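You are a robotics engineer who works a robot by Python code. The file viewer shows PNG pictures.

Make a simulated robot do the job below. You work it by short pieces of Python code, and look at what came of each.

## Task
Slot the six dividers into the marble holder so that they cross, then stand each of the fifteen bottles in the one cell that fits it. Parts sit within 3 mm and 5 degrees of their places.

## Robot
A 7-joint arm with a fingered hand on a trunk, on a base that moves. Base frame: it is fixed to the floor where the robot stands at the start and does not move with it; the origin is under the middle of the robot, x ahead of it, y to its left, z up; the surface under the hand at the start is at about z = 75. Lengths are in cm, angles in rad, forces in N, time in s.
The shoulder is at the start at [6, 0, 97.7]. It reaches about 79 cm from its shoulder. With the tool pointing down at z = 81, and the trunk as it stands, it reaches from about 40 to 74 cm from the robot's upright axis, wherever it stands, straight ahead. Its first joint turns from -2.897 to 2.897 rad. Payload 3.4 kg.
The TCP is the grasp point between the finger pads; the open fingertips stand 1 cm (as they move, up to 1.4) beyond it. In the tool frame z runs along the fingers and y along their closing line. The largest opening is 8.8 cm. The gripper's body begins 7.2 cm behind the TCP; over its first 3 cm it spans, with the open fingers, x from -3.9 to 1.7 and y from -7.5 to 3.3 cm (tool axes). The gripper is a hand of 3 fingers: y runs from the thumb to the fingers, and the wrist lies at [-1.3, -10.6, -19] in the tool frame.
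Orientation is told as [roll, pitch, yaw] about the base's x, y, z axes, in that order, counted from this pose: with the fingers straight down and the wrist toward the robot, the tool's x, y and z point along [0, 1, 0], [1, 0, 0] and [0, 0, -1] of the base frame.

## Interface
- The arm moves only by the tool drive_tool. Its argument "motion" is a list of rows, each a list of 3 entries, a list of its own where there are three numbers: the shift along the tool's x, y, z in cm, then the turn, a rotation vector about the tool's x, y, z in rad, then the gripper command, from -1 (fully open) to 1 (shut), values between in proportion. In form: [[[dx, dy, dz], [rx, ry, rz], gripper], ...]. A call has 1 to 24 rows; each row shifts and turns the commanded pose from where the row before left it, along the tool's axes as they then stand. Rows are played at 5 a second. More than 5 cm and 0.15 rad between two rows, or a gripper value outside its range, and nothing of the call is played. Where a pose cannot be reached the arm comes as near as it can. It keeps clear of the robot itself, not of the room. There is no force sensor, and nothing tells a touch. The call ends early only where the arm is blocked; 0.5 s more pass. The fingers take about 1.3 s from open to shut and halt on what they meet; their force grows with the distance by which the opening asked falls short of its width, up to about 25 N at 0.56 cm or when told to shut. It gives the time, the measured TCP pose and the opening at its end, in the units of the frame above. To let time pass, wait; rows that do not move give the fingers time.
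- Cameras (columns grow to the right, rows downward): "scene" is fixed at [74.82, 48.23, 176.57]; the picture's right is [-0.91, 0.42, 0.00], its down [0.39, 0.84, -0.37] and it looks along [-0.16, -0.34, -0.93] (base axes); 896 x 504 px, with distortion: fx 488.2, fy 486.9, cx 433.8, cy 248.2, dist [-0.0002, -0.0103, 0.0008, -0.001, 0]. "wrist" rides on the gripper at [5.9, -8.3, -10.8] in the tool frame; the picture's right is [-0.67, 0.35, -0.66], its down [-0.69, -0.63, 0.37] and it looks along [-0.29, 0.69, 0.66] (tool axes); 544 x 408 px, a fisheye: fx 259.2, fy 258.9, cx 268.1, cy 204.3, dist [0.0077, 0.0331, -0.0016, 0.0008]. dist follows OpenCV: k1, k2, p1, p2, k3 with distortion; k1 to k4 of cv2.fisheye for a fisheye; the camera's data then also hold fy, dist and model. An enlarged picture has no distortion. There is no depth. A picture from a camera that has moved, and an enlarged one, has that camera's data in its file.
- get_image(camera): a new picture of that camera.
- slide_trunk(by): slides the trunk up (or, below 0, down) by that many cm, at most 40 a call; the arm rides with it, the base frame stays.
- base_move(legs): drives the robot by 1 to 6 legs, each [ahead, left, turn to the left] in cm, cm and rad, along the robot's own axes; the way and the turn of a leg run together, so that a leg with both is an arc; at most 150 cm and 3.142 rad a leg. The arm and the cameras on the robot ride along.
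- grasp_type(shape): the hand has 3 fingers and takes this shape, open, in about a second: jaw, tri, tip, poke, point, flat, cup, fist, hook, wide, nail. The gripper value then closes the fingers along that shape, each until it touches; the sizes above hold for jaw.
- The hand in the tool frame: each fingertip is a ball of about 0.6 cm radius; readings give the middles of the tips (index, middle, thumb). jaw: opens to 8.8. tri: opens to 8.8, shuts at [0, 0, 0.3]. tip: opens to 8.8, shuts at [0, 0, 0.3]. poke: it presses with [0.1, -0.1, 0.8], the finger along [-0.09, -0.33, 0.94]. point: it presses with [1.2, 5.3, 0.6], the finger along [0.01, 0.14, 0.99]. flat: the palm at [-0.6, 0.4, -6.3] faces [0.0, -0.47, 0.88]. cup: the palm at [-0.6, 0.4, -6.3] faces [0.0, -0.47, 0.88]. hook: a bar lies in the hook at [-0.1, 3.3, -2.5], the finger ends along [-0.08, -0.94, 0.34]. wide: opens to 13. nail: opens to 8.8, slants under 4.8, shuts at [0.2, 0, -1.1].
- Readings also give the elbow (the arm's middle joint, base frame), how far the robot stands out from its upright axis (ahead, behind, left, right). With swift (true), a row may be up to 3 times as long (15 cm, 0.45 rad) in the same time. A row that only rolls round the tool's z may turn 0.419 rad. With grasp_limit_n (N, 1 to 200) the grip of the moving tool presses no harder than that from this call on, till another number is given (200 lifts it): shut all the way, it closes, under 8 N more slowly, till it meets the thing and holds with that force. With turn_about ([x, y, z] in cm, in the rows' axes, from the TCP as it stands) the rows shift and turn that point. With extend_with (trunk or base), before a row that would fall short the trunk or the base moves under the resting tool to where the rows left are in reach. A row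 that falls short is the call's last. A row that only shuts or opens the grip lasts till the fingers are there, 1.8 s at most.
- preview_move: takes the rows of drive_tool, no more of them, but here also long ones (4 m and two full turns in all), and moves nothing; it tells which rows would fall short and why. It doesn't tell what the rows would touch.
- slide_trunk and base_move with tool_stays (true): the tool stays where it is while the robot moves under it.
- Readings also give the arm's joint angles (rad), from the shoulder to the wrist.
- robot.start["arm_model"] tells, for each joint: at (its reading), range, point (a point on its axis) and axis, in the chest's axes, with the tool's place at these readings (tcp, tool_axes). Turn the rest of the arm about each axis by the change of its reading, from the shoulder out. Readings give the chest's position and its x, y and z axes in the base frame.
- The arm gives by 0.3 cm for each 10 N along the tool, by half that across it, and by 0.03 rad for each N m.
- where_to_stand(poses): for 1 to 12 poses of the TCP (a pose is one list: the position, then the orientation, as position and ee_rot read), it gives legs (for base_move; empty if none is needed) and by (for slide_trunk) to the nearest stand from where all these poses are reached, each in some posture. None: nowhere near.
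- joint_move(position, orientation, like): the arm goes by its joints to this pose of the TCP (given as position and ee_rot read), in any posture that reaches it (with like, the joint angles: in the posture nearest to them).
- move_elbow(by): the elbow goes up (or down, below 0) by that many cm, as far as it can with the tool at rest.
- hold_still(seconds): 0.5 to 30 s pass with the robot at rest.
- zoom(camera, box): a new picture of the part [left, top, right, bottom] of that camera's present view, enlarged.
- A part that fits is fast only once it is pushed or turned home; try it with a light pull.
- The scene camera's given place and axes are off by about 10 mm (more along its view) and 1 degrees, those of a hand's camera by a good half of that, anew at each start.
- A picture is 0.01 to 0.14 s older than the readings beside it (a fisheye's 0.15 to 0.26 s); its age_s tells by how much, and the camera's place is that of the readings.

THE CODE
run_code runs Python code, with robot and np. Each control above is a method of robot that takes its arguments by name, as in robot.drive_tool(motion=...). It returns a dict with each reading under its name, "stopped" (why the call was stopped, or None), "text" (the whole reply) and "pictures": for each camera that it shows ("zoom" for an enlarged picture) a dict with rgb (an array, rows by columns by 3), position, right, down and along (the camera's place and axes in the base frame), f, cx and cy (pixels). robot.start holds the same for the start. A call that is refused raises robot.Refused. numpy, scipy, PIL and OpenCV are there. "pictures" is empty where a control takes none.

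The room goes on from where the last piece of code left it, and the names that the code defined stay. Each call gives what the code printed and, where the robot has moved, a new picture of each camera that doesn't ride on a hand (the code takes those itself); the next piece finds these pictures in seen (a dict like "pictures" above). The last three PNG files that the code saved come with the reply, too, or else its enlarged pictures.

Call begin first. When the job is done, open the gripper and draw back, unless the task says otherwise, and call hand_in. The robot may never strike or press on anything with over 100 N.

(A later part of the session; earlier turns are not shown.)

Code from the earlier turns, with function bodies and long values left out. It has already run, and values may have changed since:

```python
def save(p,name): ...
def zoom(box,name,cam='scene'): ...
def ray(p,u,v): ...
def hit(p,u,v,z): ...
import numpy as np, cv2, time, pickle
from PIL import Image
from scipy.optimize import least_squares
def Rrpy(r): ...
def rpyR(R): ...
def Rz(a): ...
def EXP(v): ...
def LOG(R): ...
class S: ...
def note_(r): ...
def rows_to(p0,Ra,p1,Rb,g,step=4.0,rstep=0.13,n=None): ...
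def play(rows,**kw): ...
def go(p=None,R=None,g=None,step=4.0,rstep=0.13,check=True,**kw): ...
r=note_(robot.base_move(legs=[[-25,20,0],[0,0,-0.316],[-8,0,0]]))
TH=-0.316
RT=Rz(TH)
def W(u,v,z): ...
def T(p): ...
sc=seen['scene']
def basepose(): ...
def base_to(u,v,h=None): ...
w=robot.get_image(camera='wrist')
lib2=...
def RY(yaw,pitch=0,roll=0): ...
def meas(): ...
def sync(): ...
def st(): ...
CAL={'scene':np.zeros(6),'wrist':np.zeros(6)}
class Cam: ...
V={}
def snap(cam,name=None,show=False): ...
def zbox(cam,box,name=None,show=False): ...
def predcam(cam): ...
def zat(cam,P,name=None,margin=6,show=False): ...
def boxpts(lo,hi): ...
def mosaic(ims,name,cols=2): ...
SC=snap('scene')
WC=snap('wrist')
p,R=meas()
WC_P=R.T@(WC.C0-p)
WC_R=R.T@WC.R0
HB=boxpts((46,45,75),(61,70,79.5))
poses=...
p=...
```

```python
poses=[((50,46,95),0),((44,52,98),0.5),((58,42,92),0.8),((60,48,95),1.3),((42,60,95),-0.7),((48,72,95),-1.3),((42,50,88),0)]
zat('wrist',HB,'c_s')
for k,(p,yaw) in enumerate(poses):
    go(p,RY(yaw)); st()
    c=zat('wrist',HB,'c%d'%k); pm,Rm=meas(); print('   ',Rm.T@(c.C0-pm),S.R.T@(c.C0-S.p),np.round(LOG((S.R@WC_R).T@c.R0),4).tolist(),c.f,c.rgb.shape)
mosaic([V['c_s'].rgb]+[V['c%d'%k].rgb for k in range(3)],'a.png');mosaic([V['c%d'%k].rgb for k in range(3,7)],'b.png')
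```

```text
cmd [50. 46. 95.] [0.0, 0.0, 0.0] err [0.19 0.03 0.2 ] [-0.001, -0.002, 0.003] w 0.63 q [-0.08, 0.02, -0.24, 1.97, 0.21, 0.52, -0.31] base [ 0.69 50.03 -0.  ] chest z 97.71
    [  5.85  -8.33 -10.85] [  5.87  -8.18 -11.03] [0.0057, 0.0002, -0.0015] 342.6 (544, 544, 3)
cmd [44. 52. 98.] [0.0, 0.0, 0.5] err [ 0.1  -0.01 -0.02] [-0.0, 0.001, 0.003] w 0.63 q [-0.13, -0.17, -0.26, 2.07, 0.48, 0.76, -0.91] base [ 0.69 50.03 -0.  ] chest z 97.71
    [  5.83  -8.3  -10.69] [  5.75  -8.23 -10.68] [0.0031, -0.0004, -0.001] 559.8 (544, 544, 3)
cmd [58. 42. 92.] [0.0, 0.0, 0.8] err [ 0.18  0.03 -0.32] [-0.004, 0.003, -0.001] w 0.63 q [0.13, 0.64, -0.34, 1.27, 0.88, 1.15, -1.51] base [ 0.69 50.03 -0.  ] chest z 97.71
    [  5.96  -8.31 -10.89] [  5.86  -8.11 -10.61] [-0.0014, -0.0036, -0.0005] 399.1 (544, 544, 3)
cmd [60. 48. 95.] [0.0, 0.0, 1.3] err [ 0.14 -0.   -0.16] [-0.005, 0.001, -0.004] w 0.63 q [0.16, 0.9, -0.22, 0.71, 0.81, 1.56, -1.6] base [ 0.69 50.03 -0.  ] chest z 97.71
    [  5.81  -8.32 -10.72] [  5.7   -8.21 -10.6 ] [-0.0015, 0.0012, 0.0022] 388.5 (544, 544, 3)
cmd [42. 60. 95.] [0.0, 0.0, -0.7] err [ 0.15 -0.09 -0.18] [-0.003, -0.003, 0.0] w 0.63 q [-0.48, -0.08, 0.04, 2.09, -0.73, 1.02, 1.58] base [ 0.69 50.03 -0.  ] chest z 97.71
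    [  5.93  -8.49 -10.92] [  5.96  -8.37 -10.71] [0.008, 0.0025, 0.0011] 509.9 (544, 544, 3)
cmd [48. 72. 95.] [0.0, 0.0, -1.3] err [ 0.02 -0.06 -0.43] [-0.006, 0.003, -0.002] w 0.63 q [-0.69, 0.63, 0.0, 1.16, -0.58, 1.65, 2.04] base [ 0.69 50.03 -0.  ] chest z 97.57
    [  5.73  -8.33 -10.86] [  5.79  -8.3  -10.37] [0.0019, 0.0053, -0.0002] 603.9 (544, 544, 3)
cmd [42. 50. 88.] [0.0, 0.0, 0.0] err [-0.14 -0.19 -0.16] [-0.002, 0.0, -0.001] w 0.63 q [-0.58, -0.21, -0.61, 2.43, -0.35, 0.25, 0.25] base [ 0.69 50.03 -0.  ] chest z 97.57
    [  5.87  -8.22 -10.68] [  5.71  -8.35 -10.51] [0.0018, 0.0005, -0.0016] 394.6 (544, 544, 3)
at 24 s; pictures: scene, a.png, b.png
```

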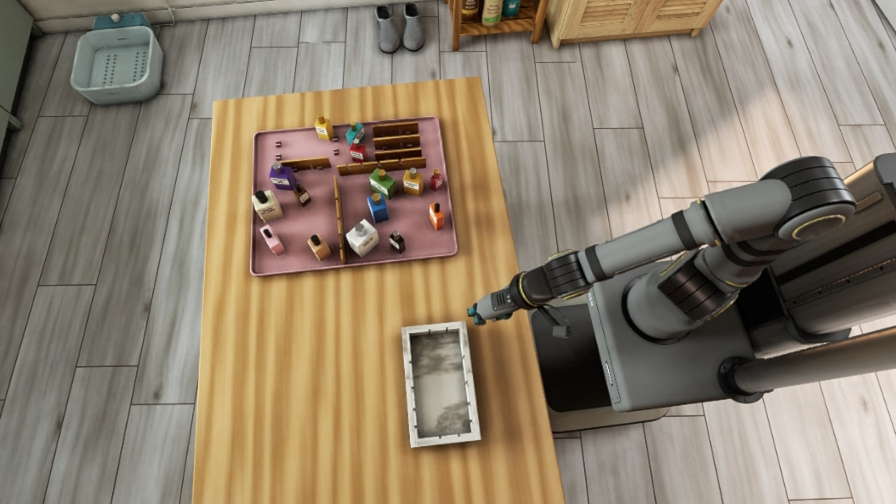

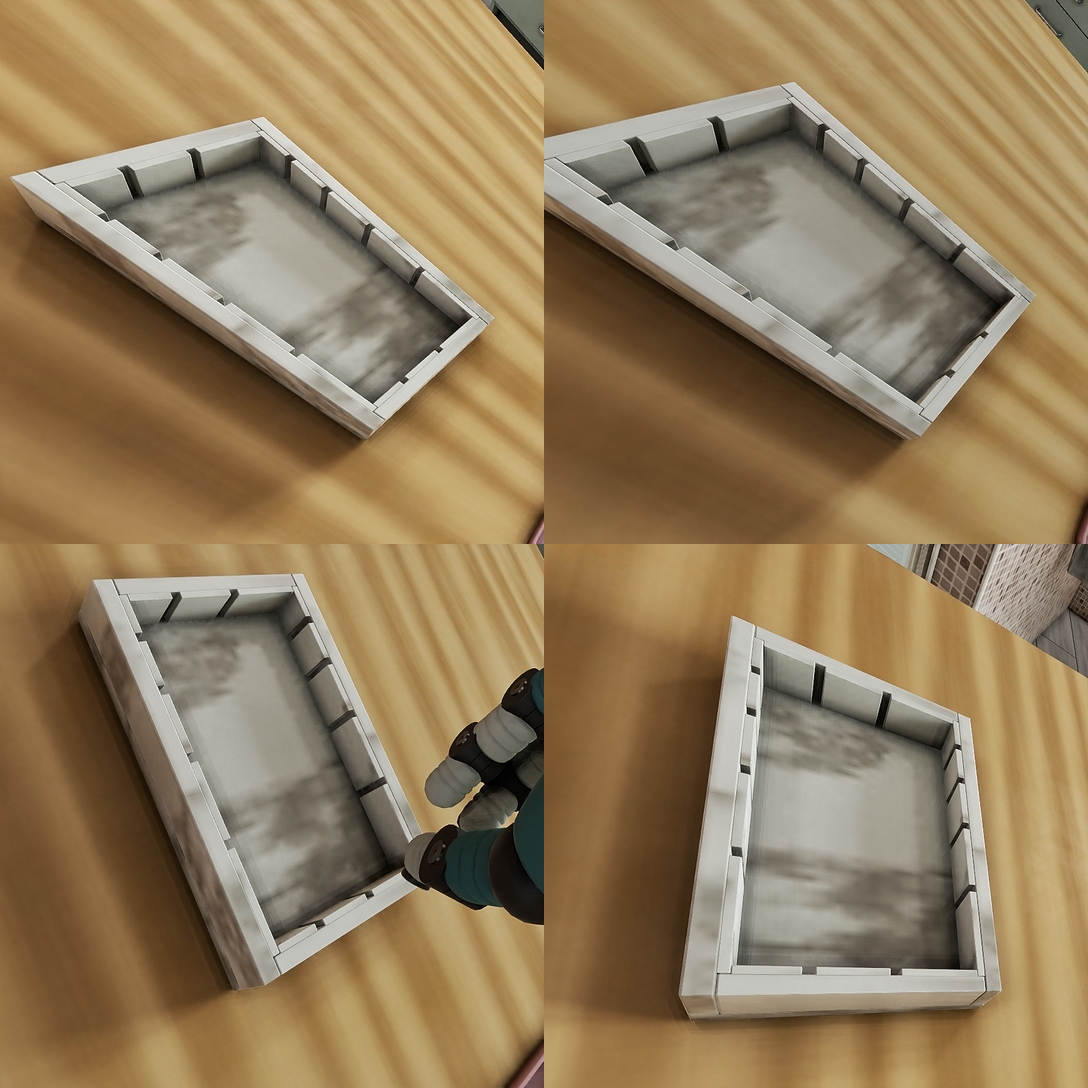

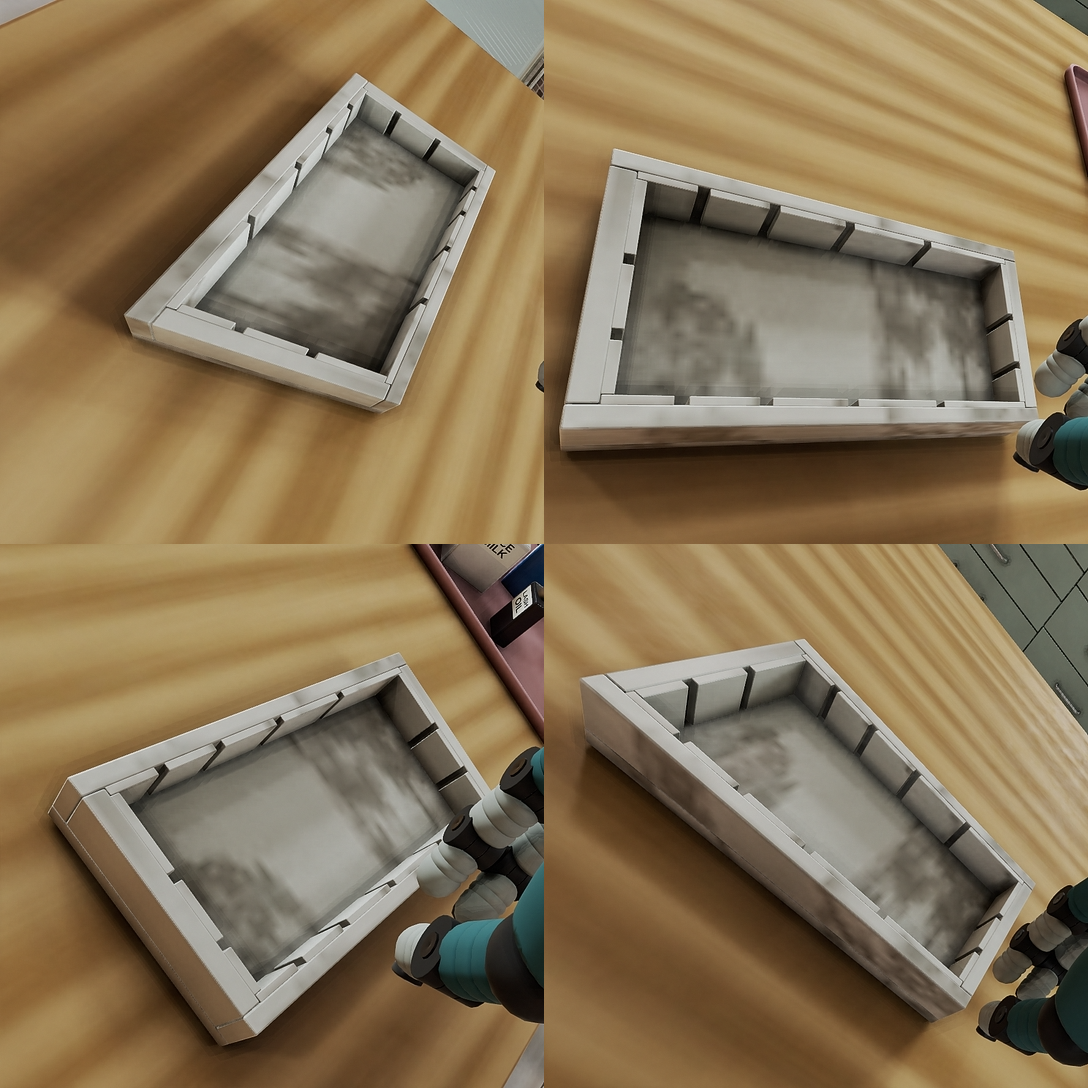

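```python
obs={'sh1':{'A':(244.5,122),'B':(606,86.5)},'sh2':{'D':(260,441),'C':(639,400)},
'c_s':{'C':(10,178),'D':(262,117),'A':(494,321),'B':(372,427)},
'c0':{'D':(250,82),'A':(491,296),'B':(377,428)},
'c1':{'C':(93,35),'D':(304,29),'B':(266,441)},
'c2':{'C':(187,72),'D':(426,175),'A':(457,447),'B':(135,450)},
'c3':{'C':(358,73),'D':(495,171),'A':(402,398),'B':(124,316)},
'c4':{'D':(70,149),'A':(471,251),'B':(493,421),'C':(16,428)},
'c5':{'D':(68,233),'A':(399,109),'C':(257,490)},
'c6':{'C':(37,134),'D':(259,95),'A':(491,339),'B':(421,465)}}
sg={'A':(1,-1),'B':(-1,-1),'C':(-1,1),'D':(1,1)}
wn=[n for n in obs if n[0]=='c']
def res(x):
    u0,v0,ps,a,b,zt=x[:6]; cw=x[6:12]; cs=x[12:18]; out=[cw[:3]/0.5,cw[3:]/0.012,cs[:3]/1.0,cs[3:]/0.017]
    for n,o in obs.items():
        c=V[n]; d=np.zeros(6)
        if n in wn:
            d=x[18+6*wn.index(n):][:6]; out+=[d[:3]/0.08,d[3:]/0.002]
        for k,uv in o.items():
            P=np.array([u0,v0,zt])+Rz(ps)@np.array([sg[k][0]*a,sg[k][1]*b,0])
            out.append((c.proj(P,cw if n in wn else cs,d)[0]-uv)/1.5)
    return np.concatenate(out)
x0=np.r_[53.5,57.5,0,6.5,11.5,79,np.zeros(12+6*len(wn))]
sol=least_squares(res,x0); x=sol.x; np.set_printoptions(precision=3,suppress=True,linewidth=160)
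print(x[:6],x[6:12],x[12:18],sol.cost); print(x[18:].reshape(-1,6))
CAL['wrist']=x[6:12].copy(); CAL['scene']=x[12:18].copy()
for i,n in enumerate(wn): V[n].d=x[18+6*i:][:6].copy()
hp=x[:6].copy()
def loc(P): return Rz(-hp[2])@(P-np.array([hp[0],hp[1],0]))
c=V['sh1']
for uv in [(271,119),(273,145),(286,156),(397,132),(410,131),(495,123),(508,121),(573,125),(287,313),(289,325),(300,460),(301,472)]: print(uv,loc(c.hit(*uv,hp[5])))
c=V['sh2']
for uv in [(262,119),(263,127),(273,231),(274,243),(280,323),(281,338),(298,397)]: print(uv,loc(c.hit(*uv,hp[5])))
```

```text
[52.195 59.326 -0.006  6.662 11.557 78.322] [-0.244  0.45   0.126  0.     0.     0.016] [ 0.464  0.169 -1.933 -0.007  0.009 -0.01 ] 59.39486740116148
[[ 0.062  0.006  0.031 -0.    -0.002  0.001]
 [-0.137 -0.003  0.048  0.     0.002  0.001]
 [ 0.035  0.008 -0.012  0.    -0.001 -0.   ]
 [ 0.053  0.071 -0.005  0.001 -0.001  0.   ]
 [-0.023 -0.1   -0.079 -0.003  0.001 -0.005]
 [-0.02  -0.024 -0.021 -0.     0.001  0.002]
 [-0.013 -0.005  0.016 -0.001  0.     0.002]
 [ 0.045  0.041  0.01   0.001 -0.001 -0.   ]]
(271, 119) [  5.684 -11.556  78.322]
(273, 145) [  5.69  -10.596  78.322]
(286, 156) [  5.253 -10.148  78.322]
(397, 132) [  1.155 -10.624  78.322]
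(410, 131) [  0.679 -10.613  78.322]
(495, 123) [ -2.439 -10.599  78.322]
(508, 121) [ -2.92  -10.625  78.322]
(573, 125) [ -5.267 -10.243  78.322]
(287, 313) [ 5.685 -4.546 78.322]
(289, 325) [ 5.65  -4.12  78.322]
(300, 460) [ 5.656  0.538 78.322]
(301, 472) [ 5.655  0.944 78.322]
(262, 119) [ 5.69   0.707 78.322]
(263, 127) [ 5.678  0.991 78.322]
(273, 231) [ 5.627  4.618 78.322]
(274, 243) [ 5.627  5.03  78.322]
(280, 323) [ 5.649  7.738 78.322]
(281, 338) [ 5.658  8.239 78.322]
(298, 397) [ 5.234 10.238 78.322]
at 24 s; pictures: none, as the robot has not moved
```

```python
lib3=r'''
from scipy.ndimage import map_coordinates, gaussian_filter
def occluded(C,P,boxes,eps=0.03):
    occ=np.zeros(len(P),bool)
    for (c,R,h) in boxes:
        o=(C-c)@R; d=(P-C)@R; hh=np.maximum(np.array(h)-eps,1e-3)
        with np.errstate(divide='ignore',invalid='ignore'):
            t1=(-hh-o)/d; t2=(hh-o)/d
        tn=np.nanmax(np.minimum(t1,t2),1); tf=np.nanmin(np.maximum(t1,t2),1)
        occ|=(tn<tf)&(tn<1)&(tf>0)
    return occ
def fimg(c):
    if not hasattr(c,'_f'): c._f=gaussian_filter(np.sqrt(c.rgb.astype(np.float32)/255)*255,(0.7,0.7,0))
    return c._f
def samples(E,sp=0.35,trim=0.1):
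    idx=[];ts=[]
    for i,(a,b) in enumerate(E):
        L=np.linalg.norm(b-a); n=max(2,int(L/sp)); m=min(0.3,trim/L)
        idx+=[i]*n; ts+=list(np.linspace(m,1-m,n))
    return np.array(idx),np.array(ts)
def pts(E,idx,ts): return E[idx,0]*(1-ts[:,None])+E[idx,1]*ts[:,None]
def match(c,E,boxes,w,sp=0.35,thr=3.0,trim=0.1,mask=None):
    idx,ts=samples(E,sp,trim); P=pts(E,idx,ts); C,R=c.pose()
    ok=~occluded(C,P,boxes)&((P-C)@R[:,2]>1)
    uv=c.proj(P); D=E[idx,1]-E[idx,0]; tg=c.proj(P+0.01*D/np.linalg.norm(D,axis=1)[:,None])-uv; tg/=np.linalg.norm(tg,axis=1)[:,None]+1e-12
    H,Wd=c.rgb.shape[:2]; m=w+3; ok&=(uv[:,0]>m)&(uv[:,0]<Wd-m)&(uv[:,1]>m)&(uv[:,1]<H-m)
    if mask is not None: ok&=mask(c,P,uv)
    idx,ts,uv,tg=idx[ok],ts[ok],uv[ok],tg[ok]; nn=np.c_[-tg[:,1],tg[:,0]]
    if len(idx)==0: return idx,ts,uv,nn,np.zeros(0)
    s=np.arange(-w-1,w+1.01,0.5); I=fimg(c); prof=0
    for k in (-1.5,0,1.5):
        q=uv[:,None,:]+nn[:,None,:]*s[None,:,None]+tg[:,None,:]*k
        prof=prof+np.stack([map_coordinates(I[:,:,ch],[q[...,1],q[...,0]],order=1,mode='nearest') for ch in range(3)],-1)/3
    g=np.linalg.norm(prof[:,2:]-prof[:,:-2],axis=2); s=s[1:-1]
    pk=np.zeros_like(g,bool); pk[:,1:-1]=(g[:,1:-1]>=g[:,:-2])&(g[:,1:-1]>=g[:,2:])
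    sc=np.where(pk,np.minimum(g,60)**0.7*np.exp(-0.5*(s/(0.7*w))**2),0); j=np.clip(sc.argmax(1),1,len(s)-2); ar=np.arange(len(j))
    a,b,cc=g[ar,j-1],g[ar,j],g[ar,j+1]; off=np.clip(0.5*(a-cc)/(a-2*b+cc-1e-9),-1,1)*0.5
    good=(b>thr)&(sc.max(1)>0); q=uv+nn*(s[j]+off)[:,None]
    return idx[good],ts[good],q[good],nn[good],np.minimum(1,b[good]/15)
def draw(c,E,boxes=(),scale=1,col=(255,0,0),img=None,sp=0.08,M=None):
    im=cv2.resize(c.rgb,None,fx=scale,fy=scale,interpolation=cv2.INTER_CUBIC) if img is None else img
    im=np.ascontiguousarray(im).copy(); idx,ts=samples(E,sp,0); P=pts(E,idx,ts); C,R=c.pose()
    ok=~occluded(C,P,boxes)&((P-C)@R[:,2]>1); uv=np.round((c.proj(P[ok])+0.5)*scale-0.5).astype(int)
    k=(uv[:,0]>=0)&(uv[:,1]>=0)&(uv[:,0]<im.shape[1])&(uv[:,1]<im.shape[0]); im[uv[k,1],uv[k,0]]=col
    if M is not None:
        for q in M[2]: cv2.circle(im,tuple(np.round((q+0.5)*scale-0.5).astype(int).tolist()),1,(0,255,0),-1)
    return im
def holder(x):
    u0,v0,ps,a,b,zt,t,tr,zr,zf,z0,ws=x[:12]; su=x[12:14]; sv=x[14:18]
    R=Rz(ps); o=np.array([u0,v0,0]); E=[];B=[]
    def e(p,q): E.append((p,q))
    def bx(lo,hi): lo=np.array(lo);hi=np.array(hi); B.append((o+R@((lo+hi)/2),R,abs(hi-lo)/2))
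    for s in (1,-1):
        for z in (zt,z0): e((s*a,-b,z),(s*a,b,z)); e((-a,s*b,z),(a,s*b,z))
        for s2 in (1,-1): e((s*a,s2*b,z0),(s*a,s2*b,zt))
        bx((s*a,-b,z0),(s*(a-t),b,zt)); bx((-a,s*b,z0),(a,s*(b-t),zt))
        ai=a-t-tr; bi=b-t-tr
        cuts=[-bi]+[c+k*ws/2 for c in sv for k in (-1,1)]+[bi]
        for i in range(0,len(cuts),2):
            e((s*ai,cuts[i],zr),(s*ai,cuts[i+1],zr)); bx((s*ai,cuts[i],zf),(s*(a-t),cuts[i+1],zr))
        for cpos in cuts[1:-1]: e((s*ai,cpos,zf),(s*ai,cpos,zr)); e((s*ai,cpos,zr),(s*(a-t),cpos,zr))
        cuts=[-ai]+[c+k*ws/2 for c in su for k in (-1,1)]+[ai]
        for i in range(0,len(cuts),2):
            e((cuts[i],s*bi,zr),(cuts[i+1],s*bi,zr)); bx((cuts[i],s*bi,zf),(cuts[i+1],s*(b-t),zr))
        for cpos in cuts[1:-1]: e((cpos,s*bi,zf),(cpos,s*bi,zr)); e((cpos,s*bi,zr),(cpos,s*(b-t),zr))
        e((s*ai,-bi,zf),(s*ai,bi,zf)); e((-ai,s*bi,zf),(ai,s*bi,zf))
        e((s*(a-t),-b,zt),(s*(a-t),b,zt)); e((-a+t,s*(b-t),zt),(a-t,s*(b-t),zt))
    bx((-a,-b,z0),(a,b,zf))
    return np.array(E,float)@R.T+o,B
'''
exec(lib3)
HX=np.r_[hp[:6],0.96,0.42,hp[5],75.6,75.0,0.46,-2.68,0.92,-4.33,0.8,4.82,7.99]
names=['sh1','sh2']+wn
for it,w in enumerate([5,3,2,2]):
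    E,B=holder(HX); M={n:match(V[n],E,B,w) for n in names}
    def res(x):
        E,_=holder(x[:18]); cw=x[18:24]; cs=x[24:30]; out=[cw[:3]/0.5,cw[3:]/0.012,cs[:3]/1.0,cs[3:]/0.017]
        for n in names:
            d=np.zeros(6)
            if n in wn: d=x[30+6*wn.index(n):][:6]; out+=[d[:3]/0.09,d[3:]/0.002]
            idx,ts,q,nn,wt=M[n]; r=((V[n].proj(pts(E,idx,ts),cw if n in wn else cs,d)-q)*nn).sum(1)/0.6
            out.append(wt*np.sign(r)*np.sqrt(np.log1p(r*r)))
        return np.concatenate(out)
    x0=np.r_[HX,CAL['wrist'],CAL['scene'],np.concatenate([V[n].d for n in wn])]
    sol=least_squares(res,x0,x_scale='jac',max_nfev=25); x=sol.x
    HX=x[:18].copy(); CAL['wrist']=x[18:24].copy(); CAL['scene']=x[24:30].copy()
    for i,n in enumerate(wn): V[n].d=x[30+6*i:][:6].copy()
    print(HX,CAL,sol.cost,len(sol.fun))
print(x[30:].reshape(-1,6))
E,B=holder(HX)
Image.fromarray(draw(V['c4'],E,B,2)).save('a.png');Image.fromarray(draw(V['c2'],E,B,2)).save('b.png');Image.fromarray(draw(V['sh1'],E,B,1)).save('c.png')
```

```text
[52.286 59.315 -0.017  6.671 11.545 78.58   0.978  0.409 78.566 75.648 75.565  0.517 -2.665  0.949 -4.316  0.712  4.732  7.944] {'scene': array([ 0.552,  0.876, -1.894,  0.   ,  0.011,  0.001]), 'wrist': array([-0.301,  0.185,  0.076, -0.007,  0.006,  0.023])} 3044.856365961327 8634
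[52.276 59.326 -0.018  6.663 11.531 78.638  0.977  0.407 78.63  75.69  75.654  0.52  -2.658  0.951 -4.311  0.709  4.722  7.933] {'scene': array([ 0.672,  1.093, -1.881,  0.002,  0.01 ,  0.002]), 'wrist': array([-0.276,  0.158,  0.077, -0.007,  0.005,  0.024])} 1860.8812338089697 8625
[52.273 59.323 -0.018  6.663 11.53  78.639  0.977  0.405 78.631 75.688 75.662  0.519 -2.658  0.951 -4.311  0.71   4.722  7.933] {'scene': array([ 0.793,  1.138, -1.88 ,  0.003,  0.009,  0.002]), 'wrist': array([-0.275,  0.156,  0.073, -0.007,  0.005,  0.023])} 1517.61858354489 8490
[52.275 59.323 -0.018  6.663 11.53  78.638  0.977  0.404 78.629 75.686 75.659  0.519 -2.658  0.95  -4.311  0.71   4.723  7.933] {'scene': array([ 0.805,  1.143, -1.882,  0.003,  0.009,  0.002]), 'wrist': array([-0.274,  0.157,  0.072, -0.007,  0.005,  0.023])} 1503.3215204315547 8483
[[ 0.066  0.063 -0.003 -0.002 -0.     0.006]
 [-0.063 -0.001 -0.005 -0.     0.001  0.004]
 [ 0.049 -0.011  0.062 -0.001 -0.004 -0.001]
 [ 0.178 -0.     0.03   0.     0.006  0.001]
 [-0.168 -0.12  -0.144 -0.003  0.001 -0.021]
 [-0.053 -0.066  0.022  0.001  0.001  0.004]
 [-0.039  0.038 -0.041 -0.005  0.001  0.01 ]
 [ 0.037  0.083  0.069  0.002 -0.001 -0.003]]
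at 24 s; pictures: a.png, b.png, c.png
```

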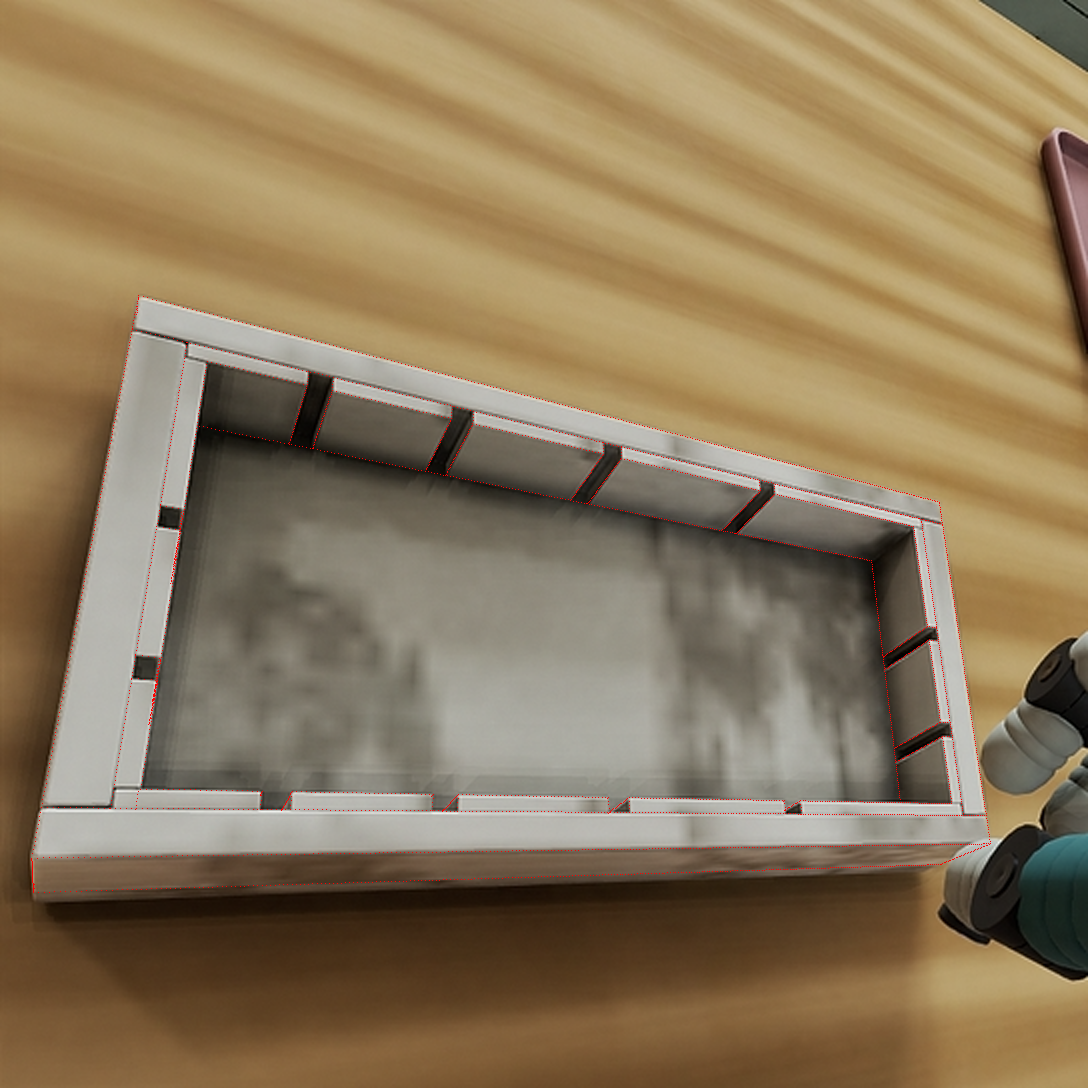

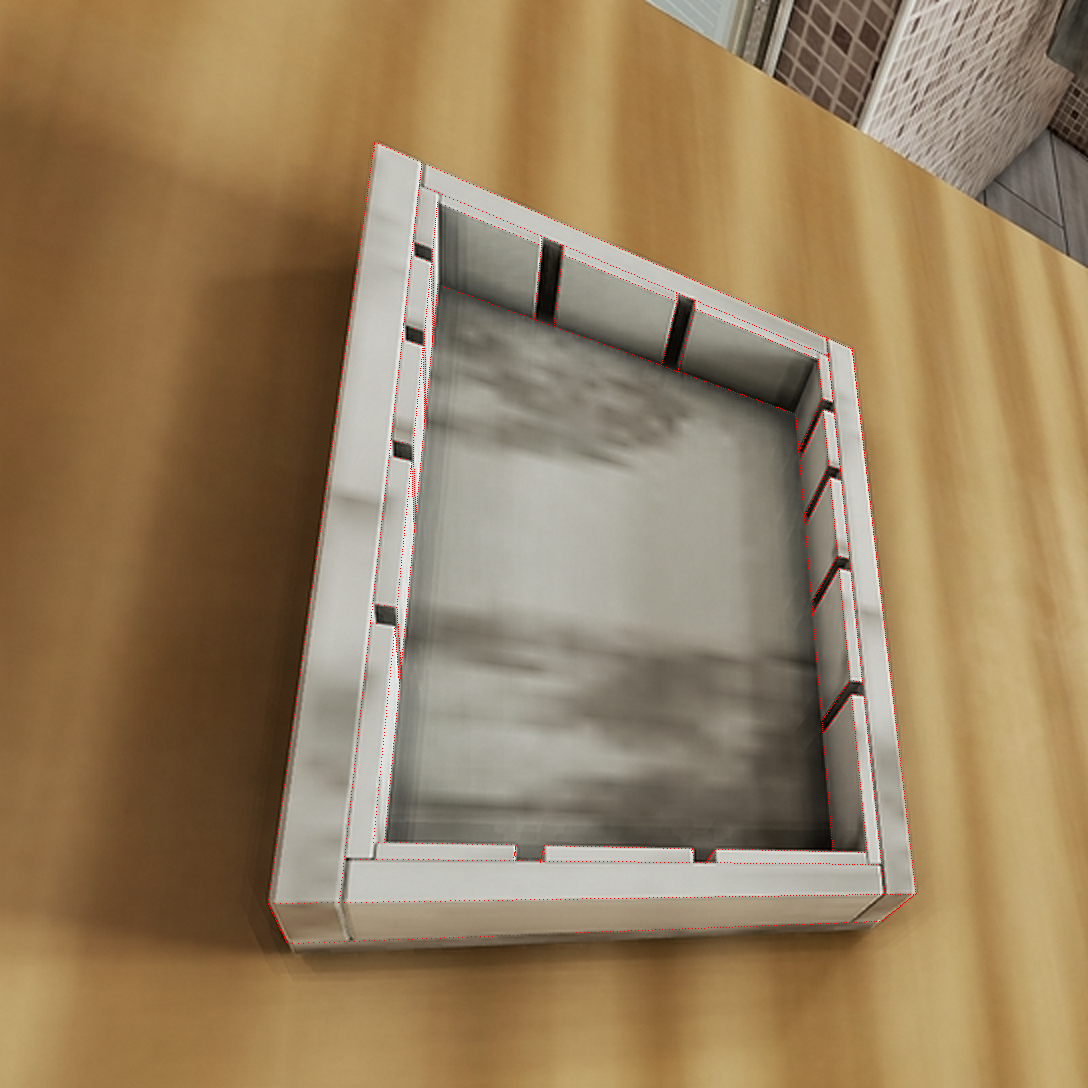

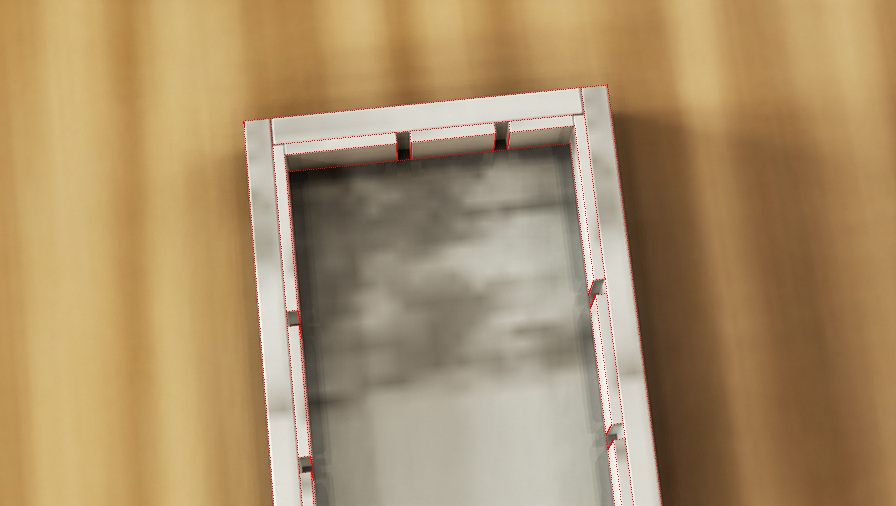

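```python
def rest(t=0.5): return note_(robot.hold_still(seconds=t))
def HP(u,v,z): return np.array([HX[0],HX[1],0])+Rz(HX[2])@np.array([u,v,z],float)
HB=boxpts((45.5,47.5,75),(59,71,78.7))
poses=[((42,50,88),0),((48,42,88),0.3),((54,44,88),0.7),((58,48,88),1.2),((60,48,95),1.3),((60,52,100),1.57),((50,44,105),0.6),((42,52,100),-0.3),((42,60,88),-0.8),((44,66,88),-1.2),((48,74,90),-1.57),((46,62,105),-1.0),((46,50,90),-0.3),((50,46,95),0)]
for k,(p,yaw) in enumerate(poses):
    go(p,RY(yaw)); rest(); st()
    c=zat('wrist',HB,'d%d'%k)
mosaic([cv2.resize(V['d%d'%k].rgb,None,fx=.5,fy=.5) for k in range(14)],'a.png',4)
```

```text
cmd [42. 50. 88.] [-0.0, 0.0, -0.0] err [-0.135 -0.194 -0.17 ] [-0.002, 0.001, -0.001] w 0.63 q [-0.58, -0.2, -0.61, 2.43, -0.35, 0.25, 0.25] base [ 0.69 50.03 -0.  ] chest z 97.57
cmd [48. 42. 88.] [0.0, 0.0, 0.3] err [-0.157 -0.118 -0.38 ] [-0.004, 0.003, 0.0] w 0.63 q [-1.65, -0.4, -1.9, 2.07, 0.01, 0.41, -0.68] base [ 0.69 50.03 -0.  ] chest z 97.7
cmd [54. 44. 88.] [0.0, 0.0, 0.7] err [-0.042 -0.224 -0.01 ] [-0.005, 0.005, -0.002] w 0.63 q [-1.99, -0.74, -2.03, 1.66, -0.2, 0.7, -0.88] base [ 0.69 50.03 -0.  ] chest z 97.7
cmd [58. 48. 88.] [0.0, 0.0, 1.2] err [ 0.118 -0.087 -0.16 ] [-0.0, 0.005, -0.001] w 0.63 q [-2.31, -1.05, -2.03, 1.16, -0.3, 1.13, -1.22] base [ 0.69 50.03 -0.  ] chest z 97.72
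cmd [60. 48. 95.] [0.0, 0.0, 1.3] err [ 0.47 -0.17 -0.43] [-0.0, 0.003, -0.002] w 0.63 q [-2.56, -1.11, -2.01, 0.66, -0.34, 1.5, -1.27] base [ 0.69 50.03 -0.  ] chest z 97.72
cmd [ 60.  52. 100.] [0.0, 0.0, 1.57] err [ 0.287 -2.515 -3.39 ] [-0.003, 0.003, -0.155] w 0.63 q [-2.83, -1.2, -2.09, 0.21, -0.34, 1.76, -1.38] base [ 0.69 50.03 -0.  ] chest z 97.66
cmd [ 50.  44. 105.] [0.0, 0.0, 0.6] err [-1.197 -0.742 -3.2  ] [-0.002, 0.005, -0.16] w 0.63 q [-1.47, -0.27, -1.65, 1.72, 0.16, 0.89, -0.76] base [ 0.69 50.03 -0.  ] chest z 97.66
cmd [ 42.  52. 100.] [0.0, 0.0, -0.3] err [ 0.225  0.438 -3.13 ] [-0.005, 0.001, -0.158] w 0.63 q [-0.45, -0.28, -0.2, 2.21, -0.66, 0.8, 1.07] base [ 0.69 50.03 -0.  ] chest z 97.64
cmd [42. 60. 88.] [0.0, 0.0, -0.8] err [ 1.643  0.456 -2.81 ] [0.001, -0.002, -0.156] w 0.63 q [-0.52, 0.24, 0.02, 2.05, -0.82, 0.98, 2.02] base [ 0.69 50.03 -0.  ] chest z 97.64
cmd [44. 66. 88.] [0.0, 0.0, -1.2] err [ 2.427  0.069 -3.19 ] [-0.004, 0.001, -0.154] w 0.63 q [-0.59, 0.57, 0.03, 1.58, -0.62, 1.34, 2.23] base [ 0.69 50.03 -0.  ] chest z 97.64
cmd [48. 74. 90.] [0.0, 0.0, -1.57] err [ 3.913 -0.898 -3.28 ] [-0.003, 0.005, -0.155] w 0.63 q [-0.63, 1.22, -0.0, 0.39, -0.48, 1.98, 2.26] base [ 0.69 50.03 -0.  ] chest z 97.7
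cmd [ 46.  62. 105.] [0.0, 0.0, -1.0] err [ 1.927 -0.133 -3.4  ] [-0.003, 0.001, -0.159] w 0.63 q [-0.52, 0.28, -0.01, 1.44, -0.64, 1.52, 1.74] base [ 0.69 50.03 -0.  ] chest z 97.7
cmd [46. 50. 90.] [0.0, 0.0, -0.3] err [-0.309 -0.152 -3.24 ] [-0.003, 0.001, -0.157] w 0.63 q [-0.28, 0.02, -0.17, 2.27, -0.88, 0.43, 1.3] base [ 0.69 50.03 -0.  ] chest z 97.74
cmd [50. 46. 95.] [0.0, 0.0, 0.0] err [-0.847 -0.691 -2.97 ] [-0.003, -0.003, -0.154] w 0.63 q [-0.13, 0.02, -0.27, 2.08, -0.02, 0.39, 0.03] base [ 0.69 50.03 -0.  ] chest z 97.74
at 51 s; pictures: scene, a.png
```

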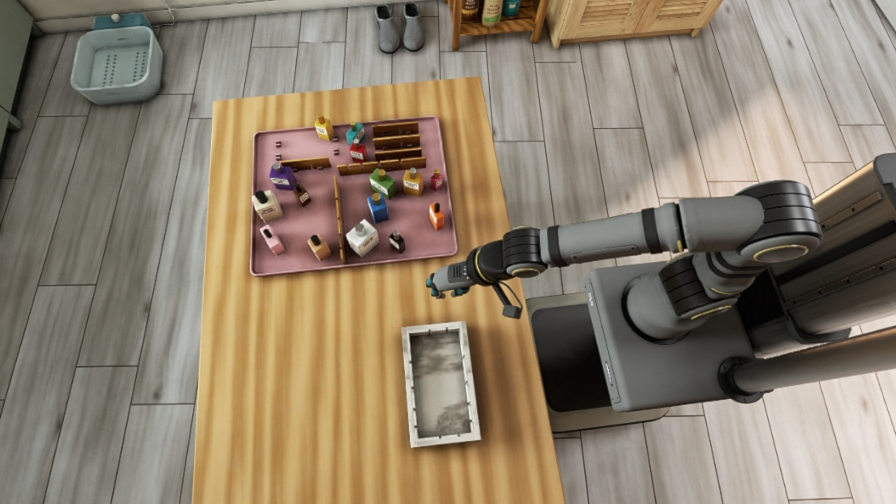

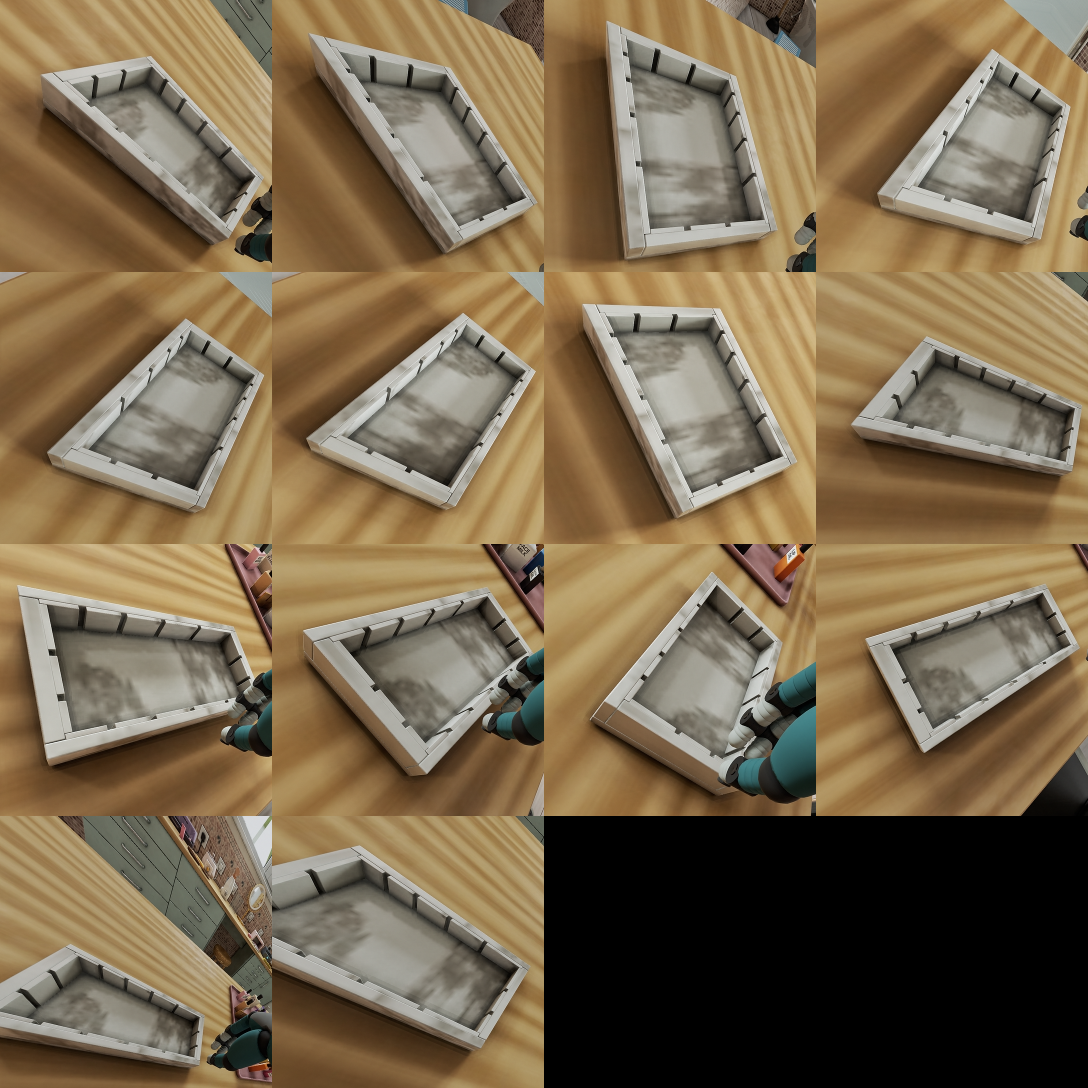

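```python
def play(rows,tol=0.9,**kw):
    for i in range(0,len(rows),24):
        ch=rows[i:i+24]
        r=robot.drive_tool(motion=ch,**kw)
        for row in ch:
            S.p=S.p+S.R@np.array(row[0]); S.R=S.R@EXP(row[1]); S.g=row[2]
        note_(r); p,R=meas()
        if r.get('stopped') or 'short' in r['text'] or np.linalg.norm(p-S.p)>tol or np.linalg.norm(LOG(R@S.R.T))>0.03:
            print(r['text']); st(); sync(); raise RuntimeError('off course')
    return r
sync()
dn=['d%d'%k for k in range(14)]
HX[10]=75.05
def fit_view(c,E,B,ws=(8,4,2,2),prior=(0.3,0.02)):
    for w in ws:
        M=match(c,E,B,w); idx,ts,q,nn,wt=M; P=pts(E,idx,ts)
        def res(d):
            r=((c.proj(P,None,d)-q)*nn).sum(1)/max(0.6,w/4)
            return np.r_[d[:3]/prior[0],d[3:]/prior[1],wt*np.sign(r)*np.sqrt(np.log1p(r*r))]
        c.d=least_squares(res,c.d,x_scale='jac').x
    r=((c.proj(P)-q)*nn).sum(1); return len(r),np.median(abs(r))
HX[10]=75.66; E,B=holder(HX)
for n in dn: print(n,fit_view(V[n],E,B),V[n].d)
```

```text
d0 (897, np.float64(0.22724314955530533)) [-0.007 -0.011  0.103 -0.001  0.001  0.004]
d1 (897, np.float64(0.2458761751944098)) [-0.007 -0.223  0.058 -0.002 -0.001  0.004]
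d2 (884, np.float64(0.27836640823346975)) [ 0.003 -0.063 -0.058 -0.001 -0.     0.006]
d3 (943, np.float64(0.20034489136476738)) [ 0.213 -0.115 -0.089 -0.002  0.     0.005]
d4 (944, np.float64(0.17431194146811393)) [ 0.14  -0.048  0.008 -0.002 -0.001  0.005]
d5 (952, np.float64(0.1850846623682222)) [ 0.236 -0.018 -0.025 -0.002  0.001  0.006]
d6 (911, np.float64(0.23226181344514935)) [-0.013 -0.162 -0.025 -0.001  0.001  0.005]
d7 (921, np.float64(0.20691712214778055)) [-0.086 -0.023 -0.045 -0.002  0.002  0.002]
d8 (855, np.float64(0.30021984551247444)) [-0.207  0.019 -0.105  0.001  0.002  0.003]
d9 (937, np.float64(0.23866315413724068)) [-0.039 -0.021 -0.056  0.001  0.003  0.003]
d10 (775, np.float64(0.26491782018421683)) [-0.041  0.023 -0.153 -0.     0.002  0.004]
d11 (970, np.float64(0.19985843664962535)) [ 0.032  0.177 -0.022 -0.004  0.005  0.004]
d12 (877, np.float64(0.21883856224259676)) [-0.166 -0.18   0.007  0.001  0.     0.003]
d13 (792, np.float64(0.20483864318137246)) [ 0.044 -0.099  0.12  -0.     0.002  0.003]
at 51 s; pictures: none, as the robot has not moved
```

```python
def handeye(names,src,verbose=True):
    # camera poses in the holder frame
    Rh=Rz(HX[2]); oh=np.array([HX[0],HX[1],HX[5]])
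    cams=[(Rh.T@(V[n].pose()[0]-oh),Rh.T@V[n].pose()[1]) for n in names]
    def nom(c):
        if src=='pic': return c.C0,c.R0
        if src=='tcp': return c.tool[0]+c.tool[1]@WC_P,c.tool[1]@WC_R
        if src=='cmd': return c.cmd[0]+c.cmd[1]@WC_P,c.cmd[1]@WC_R
    def res(x):
        out=[]
        for n,(C,R) in zip(names,cams):
            C0,R0_=nom(V[n]); Rw=Rz(x[3])
            out.append(np.r_[(x[:3]+x[4]*Rw@C-C0-R0_@x[5:8])/0.1,LOG(Rw@R@(R0_@EXP(x[8:11])).T)/0.002])
        return np.concatenate(out)
    s=least_squares(res,np.r_[oh,HX[2],1,np.zeros(6)]); r=s.fun.reshape(-1,6)*[.1,.1,.1,.002,.002,.002]
    sd=np.sqrt(np.diag(np.linalg.inv(s.jac.T@s.jac)))
    print(src,np.round(s.x,4).tolist(),'\n  sd',np.round(sd,4).tolist(),'\n  rms',np.round(r.std(0),4).tolist()); return s.x,r
for src in ('pic','tcp'): handeye(dn,src)
x,r=handeye(dn[:5]+['c_s','c0','c1','c2','c4','c6'],'cmd'); print(r)
x,r=handeye(dn,'pic'); x2,r2=handeye(dn,'tcp'); print(np.c_[r[:,:3],r2[:,:3],r[:,3:],r2[:,3:]])
```

```text
pic [52.1999, 59.2624, 73.3605, -0.012, 0.9974, -3.6422, 2.284, 3.6616, -0.0017, 0.002, 0.0158] 
  sd [0.0497, 0.0507, 9.6053, 0.007, 0.0039, 6.2908, 3.5307, 6.3202, 0.0046, 0.0027, 0.0047] 
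  rms [0.0639, 0.0734, 0.0723, 0.0014, 0.0012, 0.0011]
tcp [52.2658, 59.2284, 68.5237, -0.0136, 0.9961, -6.7463, 3.8942, 6.8313, 0.0003, 0.0029, 0.018] 
  sd [0.053, 0.0556, 10.1223, 0.0073, 0.004, 6.6057, 3.7128, 6.6841, 0.0048, 0.0027, 0.0048] 
  rms [0.0718, 0.0547, 0.0581, 0.0015, 0.0013, 0.0008]
cmd [52.0926, 59.1292, -0.0423, -0.0132, 0.9972, -51.7777, 29.045, 52.1534, -0.0008, 0.0013, 0.0184] 
  sd [0.0584, 0.0589, 54.9962, 0.0071, 0.0043, 36.035, 20.0096, 36.4273, 0.0047, 0.0027, 0.0047] 
  rms [0.1309, 0.1106, 0.135, 0.0017, 0.0042, 0.0027]
[[-0.006 -0.105 -0.047 -0.004  0.001  0.001]
 [-0.291 -0.063 -0.121 -0.004  0.001  0.001]
 [-0.182 -0.058  0.073 -0.003  0.003 -0.001]
 [-0.035 -0.015  0.012  0.     0.005  0.001]
 [ 0.2   -0.082 -0.211  0.001  0.004 -0.001]
 [-0.032  0.064 -0.045 -0.003 -0.     0.002]
 [ 0.089  0.086  0.345 -0.001 -0.002  0.005]
 [ 0.046  0.005  0.054 -0.    -0.006 -0.003]
 [ 0.115  0.297 -0.03  -0.002  0.009 -0.002]
 [ 0.07  -0.093  0.052 -0.003 -0.006  0.003]
 [ 0.025 -0.036 -0.08  -0.    -0.003 -0.005]]
pic [52.1999, 59.2624, 73.3605, -0.012, 0.9974, -3.6422, 2.284, 3.6616, -0.0017, 0.002, 0.0158] 
  sd [0.0497, 0.0507, 9.6053, 0.007, 0.0039, 6.2908, 3.5307, 6.3202, 0.0046, 0.0027, 0.0047] 
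  rms [0.0639, 0.0734, 0.0723, 0.0014, 0.0012, 0.0011]
tcp [52.2658, 59.2284, 68.5237, -0.0136, 0.9961, -6.7463, 3.8942, 6.8313, 0.0003, 0.0029, 0.018] 
  sd [0.053, 0.0556, 10.1223, 0.0073, 0.004, 6.6057, 3.7128, 6.6841, 0.0048, 0.0027, 0.0048] 
  rms [0.0718, 0.0547, 0.0581, 0.0015, 0.0013, 0.0008]
[[ 0.02   0.076  0.131  0.11   0.059  0.009  0.001 -0.001 -0.    -0.001  0.001  0.001]
 [ 0.01  -0.089  0.087 -0.109 -0.011  0.125 -0.    -0.001 -0.     0.001 -0.     0.   ]
 [-0.061  0.078 -0.029 -0.035  0.032 -0.088  0.    -0.     0.002  0.001  0.     0.   ]
 [ 0.066 -0.046 -0.059  0.069 -0.057  0.009 -0.001  0.001  0.001 -0.001  0.001  0.001]
 [-0.021  0.019  0.021 -0.02  -0.042  0.069 -0.001  0.     0.001 -0.001  0.002  0.   ]
 [ 0.033  0.027 -0.018 -0.028  0.05   0.011 -0.001  0.003  0.002  0.001 -0.001 -0.001]
 [-0.027 -0.04  -0.032 -0.011 -0.011 -0.014  0.     0.     0.001 -0.    -0.     0.   ]
 [-0.006  0.037 -0.04  -0.015  0.062  0.029 -0.001  0.    -0.001  0.001  0.001  0.001]
 [-0.143 -0.    -0.068 -0.077 -0.099  0.005  0.001  0.    -0.001  0.    -0.    -0.001]
 [ 0.019 -0.071 -0.019  0.038 -0.015 -0.037  0.001  0.001 -0.001 -0.001 -0.001 -0.001]
 [-0.012 -0.092 -0.121 -0.101  0.039 -0.062 -0.001  0.001 -0.    -0.002 -0.001  0.001]
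 [ 0.116  0.16  -0.028  0.129  0.094 -0.104 -0.004  0.003 -0.    -0.004  0.004  0.   ]
 [-0.075 -0.094  0.038 -0.025 -0.065  0.041  0.001 -0.001 -0.001  0.001  0.    -0.   ]
 [ 0.079  0.037  0.138  0.074 -0.037  0.008  0.001  0.001 -0.001  0.001  0.002 -0.002]]
at 51 s; pictures: none, as the robot has not moved
```

```python
def reach(p,R):
    rows=rows_to(S.p,S.R,np.array(p,float),R,S.g,n=1)
    t=robot.preview_move(motion=rows)['text']; return t.startswith('every row'),t
def go(p=None,R=None,g=None,step=4.0,rstep=0.13,check=True,**kw):
    p=S.p if p is None else np.array(p,float); R=S.R if R is None else R; g=S.g if g is None else g
    rows=rows_to(S.p,S.R,p,R,g,step,rstep)
    if check and (np.linalg.norm(p-S.p)>1.5 or np.linalg.norm(LOG(R@S.R.T))>0.05):
        t=robot.preview_move(motion=rows if len(rows)<=24 else rows_to(S.p,S.R,p,R,g,n=12))['text']
        if not t.startswith('every row'): raise RuntimeError('preview: '+t)
    return play(rows,**kw)
poses=[((44,40,100),0,0,0),((44,58,100),0,0,0),((54,46,108),0,0,0),((40,48,96),0,0.45,0),((46,44,100),0,0.45,0),((54,46,96),0,-0.45,0),((50,42,96),0,0,-0.45),((46,56,96),0,0,0.45),((44,60,96),-0.7,0.4,0),((50,62,98),-0.7,-0.3,0),((54,44,96),0.6,0,0.4),((50,40,96),0.6,0.4,-0.3)]
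en=[]
for k,(p,yaw,pi,ro) in enumerate(poses):
    try: go(p,RY(yaw,pi,ro))
    except RuntimeError as e: print(k,e); continue
    rest(); st(); c=zat('wrist',HB,'e%d'%k); en.append('e%d'%k); print('   ',fit_view(c,E,B),c.d)
mosaic([cv2.resize(V[n].rgb,None,fx=.5,fy=.5) for n in en],'a.png',4)
for src in ('pic','tcp'): handeye(dn+en,src)
```

```text
cmd [ 44.  40. 100.] [-0.0, 0.0, 0.0] err [ 0.409 -0.325 -0.02 ] [-0.001, 0.002, -0.006] w 0.63 q [-0.06, -0.18, -0.41, 2.01, 0.22, 0.7, -0.49] base [ 0.69 50.03 -0.  ] chest z 97.74
    (911, np.float64(0.26234091786703684)) [-0.123 -0.163  0.076 -0.     0.001  0.005]
cmd [ 44.  58. 100.] [0.0, 0.0, -0.0] err [-0.001  0.079 -0.2  ] [-0.001, 0.002, -0.006] w 0.63 q [-0.07, -0.25, 0.15, 2.09, -0.16, 0.68, 0.33] base [ 0.69 50.03 -0.  ] chest z 97.74
    (905, np.float64(0.22420588580315612)) [ 0.074 -0.015  0.061 -0.003 -0.001  0.004]
cmd [ 54.  46. 108.] [0.0, 0.0, -0.0] err [-0.107 -0.32  -0.21 ] [0.001, 0.001, -0.006] w 0.63 q [0.05, 0.12, -0.12, 1.44, 0.13, 0.95, -0.19] base [ 0.69 50.03 -0.  ] chest z 97.74
    (913, np.float64(0.2933533375671912)) [ 0.077 -0.297 -0.04   0.003 -0.     0.006]
cmd [40. 48. 96.] [0.0, 0.45, 0.0] err [ 0.013 -0.093 -0.41 ] [0.005, 0.004, -0.009] w 0.63 q [0.02, -0.05, -0.09, 1.94, 0.02, 1.06, -0.11] base [ 0.69 50.03 -0.  ] chest z 97.74
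    (902, np.float64(0.20078699764245006)) [ 0.15  -0.128  0.036  0.004  0.     0.005]
cmd [ 46.  44. 100.] [0.0, 0.45, 0.0] err [-0.033 -0.049 -0.26 ] [0.006, 0.004, -0.008] w 0.63 q [0.08, 0.18, -0.14, 1.55, 0.07, 1.23, -0.21] base [ 0.69 50.03 -0.  ] chest z 97.74
    (928, np.float64(0.23846315103867485)) [ 0.094 -0.321  0.003  0.006 -0.003  0.005]
cmd [54. 46. 96.] [-0.0, -0.45, 0.0] err [-0.078 -0.121 -0.2  ] [-0.001, 0.008, -0.001] w 0.63 q [-1.4, -0.24, -1.5, 2.2, 0.25, -0.13, -0.5] base [ 0.69 50.03 -0.  ] chest z 97.73
    (612, np.float64(0.35840888413360467)) [-0.585 -0.78  -0.534  0.008 -0.02   0.011]
cmd [50. 42. 96.] [-0.45, 0.0, 0.0] err [ 0.055  0.037 -0.18 ] [0.003, 0.006, -0.003] w 0.63 q [-0.49, 0.01, -0.53, 2.0, -0.69, 0.54, 0.31] base [ 0.69 50.03 -0.  ] chest z 97.64
    (660, np.float64(0.19026254274048957)) [0.129 0.07  0.127 0.    0.009 0.004]
cmd [46. 56. 96.] [0.45, 0.0, -0.0] err [-0.052  0.013  0.14 ] [0.001, 0.003, -0.001] w 0.63 q [-0.65, -0.17, -0.73, 2.17, 0.64, 0.54, -0.41] base [ 0.69 50.03 -0.  ] chest z 97.64
    (809, np.float64(0.234257928578939)) [-0.04  -0.259 -0.125 -0.    -0.003  0.003]
cmd [44. 60. 96.] [0.0, 0.4, -0.7] err [ 0.382  0.193 -0.   ] [-0.001, 0.001, -0.006] w 0.63 q [-0.54, 0.11, -0.28, 1.75, -0.19, 1.16, 1.04] base [ 0.69 50.03 -0.  ] chest z 97.64
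    (902, np.float64(0.25119705861705244)) [ 0.067 -0.06  -0.159 -0.001 -0.001  0.001]
cmd [50. 62. 98.] [-0.0, -0.3, -0.7] err [ 0.255  0.05  -0.09 ] [0.003, 0.001, -0.002] w 0.63 q [-0.78, 0.17, -0.21, 1.83, -1.02, 1.09, 1.77] base [ 0.69 50.03 -0.  ] chest z 97.64
    (920, np.float64(0.32096458730722055)) [-0.098  0.165 -0.006 -0.009  0.002  0.002]
cmd [54. 44. 96.] [0.4, -0.0, 0.6] err [ 0.038  0.044 -0.26 ] [0.005, 0.005, -0.009] w 0.63 q [0.06, 0.62, -0.55, 1.27, 1.07, 1.46, -1.19] base [ 0.69 50.03 -0.  ] chest z 97.61
    (941, np.float64(0.2976143896284665)) [ 0.307 -0.192  0.109  0.     0.001  0.004]
cmd [50. 40. 96.] [-0.3, 0.4, 0.6] err [ 0.077 -0.186 -0.34 ] [-0.001, 0.005, -0.008] w 0.63 q [-0.43, 0.3, -0.76, 1.62, 0.3, 0.96, -1.14] base [ 0.69 50.03 -0.  ] chest z 97.61
    (740, np.float64(0.27854633476786594)) [ 0.161  0.036  0.023 -0.001  0.006  0.003]
pic [52.2168, 59.289, 79.2979, -0.014, 0.9943, 0.1925, 0.1059, -0.1917, -0.0017, 0.0027, 0.0178] 
  sd [0.0309, 0.0305, 0.1019, 0.0014, 0.0025, 0.06, 0.052, 0.0659, 0.001, 0.0006, 0.001] 
  rms [0.0971, 0.1468, 0.1232, 0.0032, 0.0044, 0.002]
tcp [52.2927, 59.2639, 79.3123, -0.0142, 0.9959, 0.3053, -0.0021, -0.3195, 0.0009, 0.0031, 0.0194] 
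  sd [0.0308, 0.0305, 0.1018, 0.0014, 0.0025, 0.06, 0.0519, 0.066, 0.001, 0.0006, 0.001] 
  rms [0.0929, 0.1098, 0.1084, 0.0028, 0.0046, 0.0017]
at 79 s; pictures: scene, a.png
```

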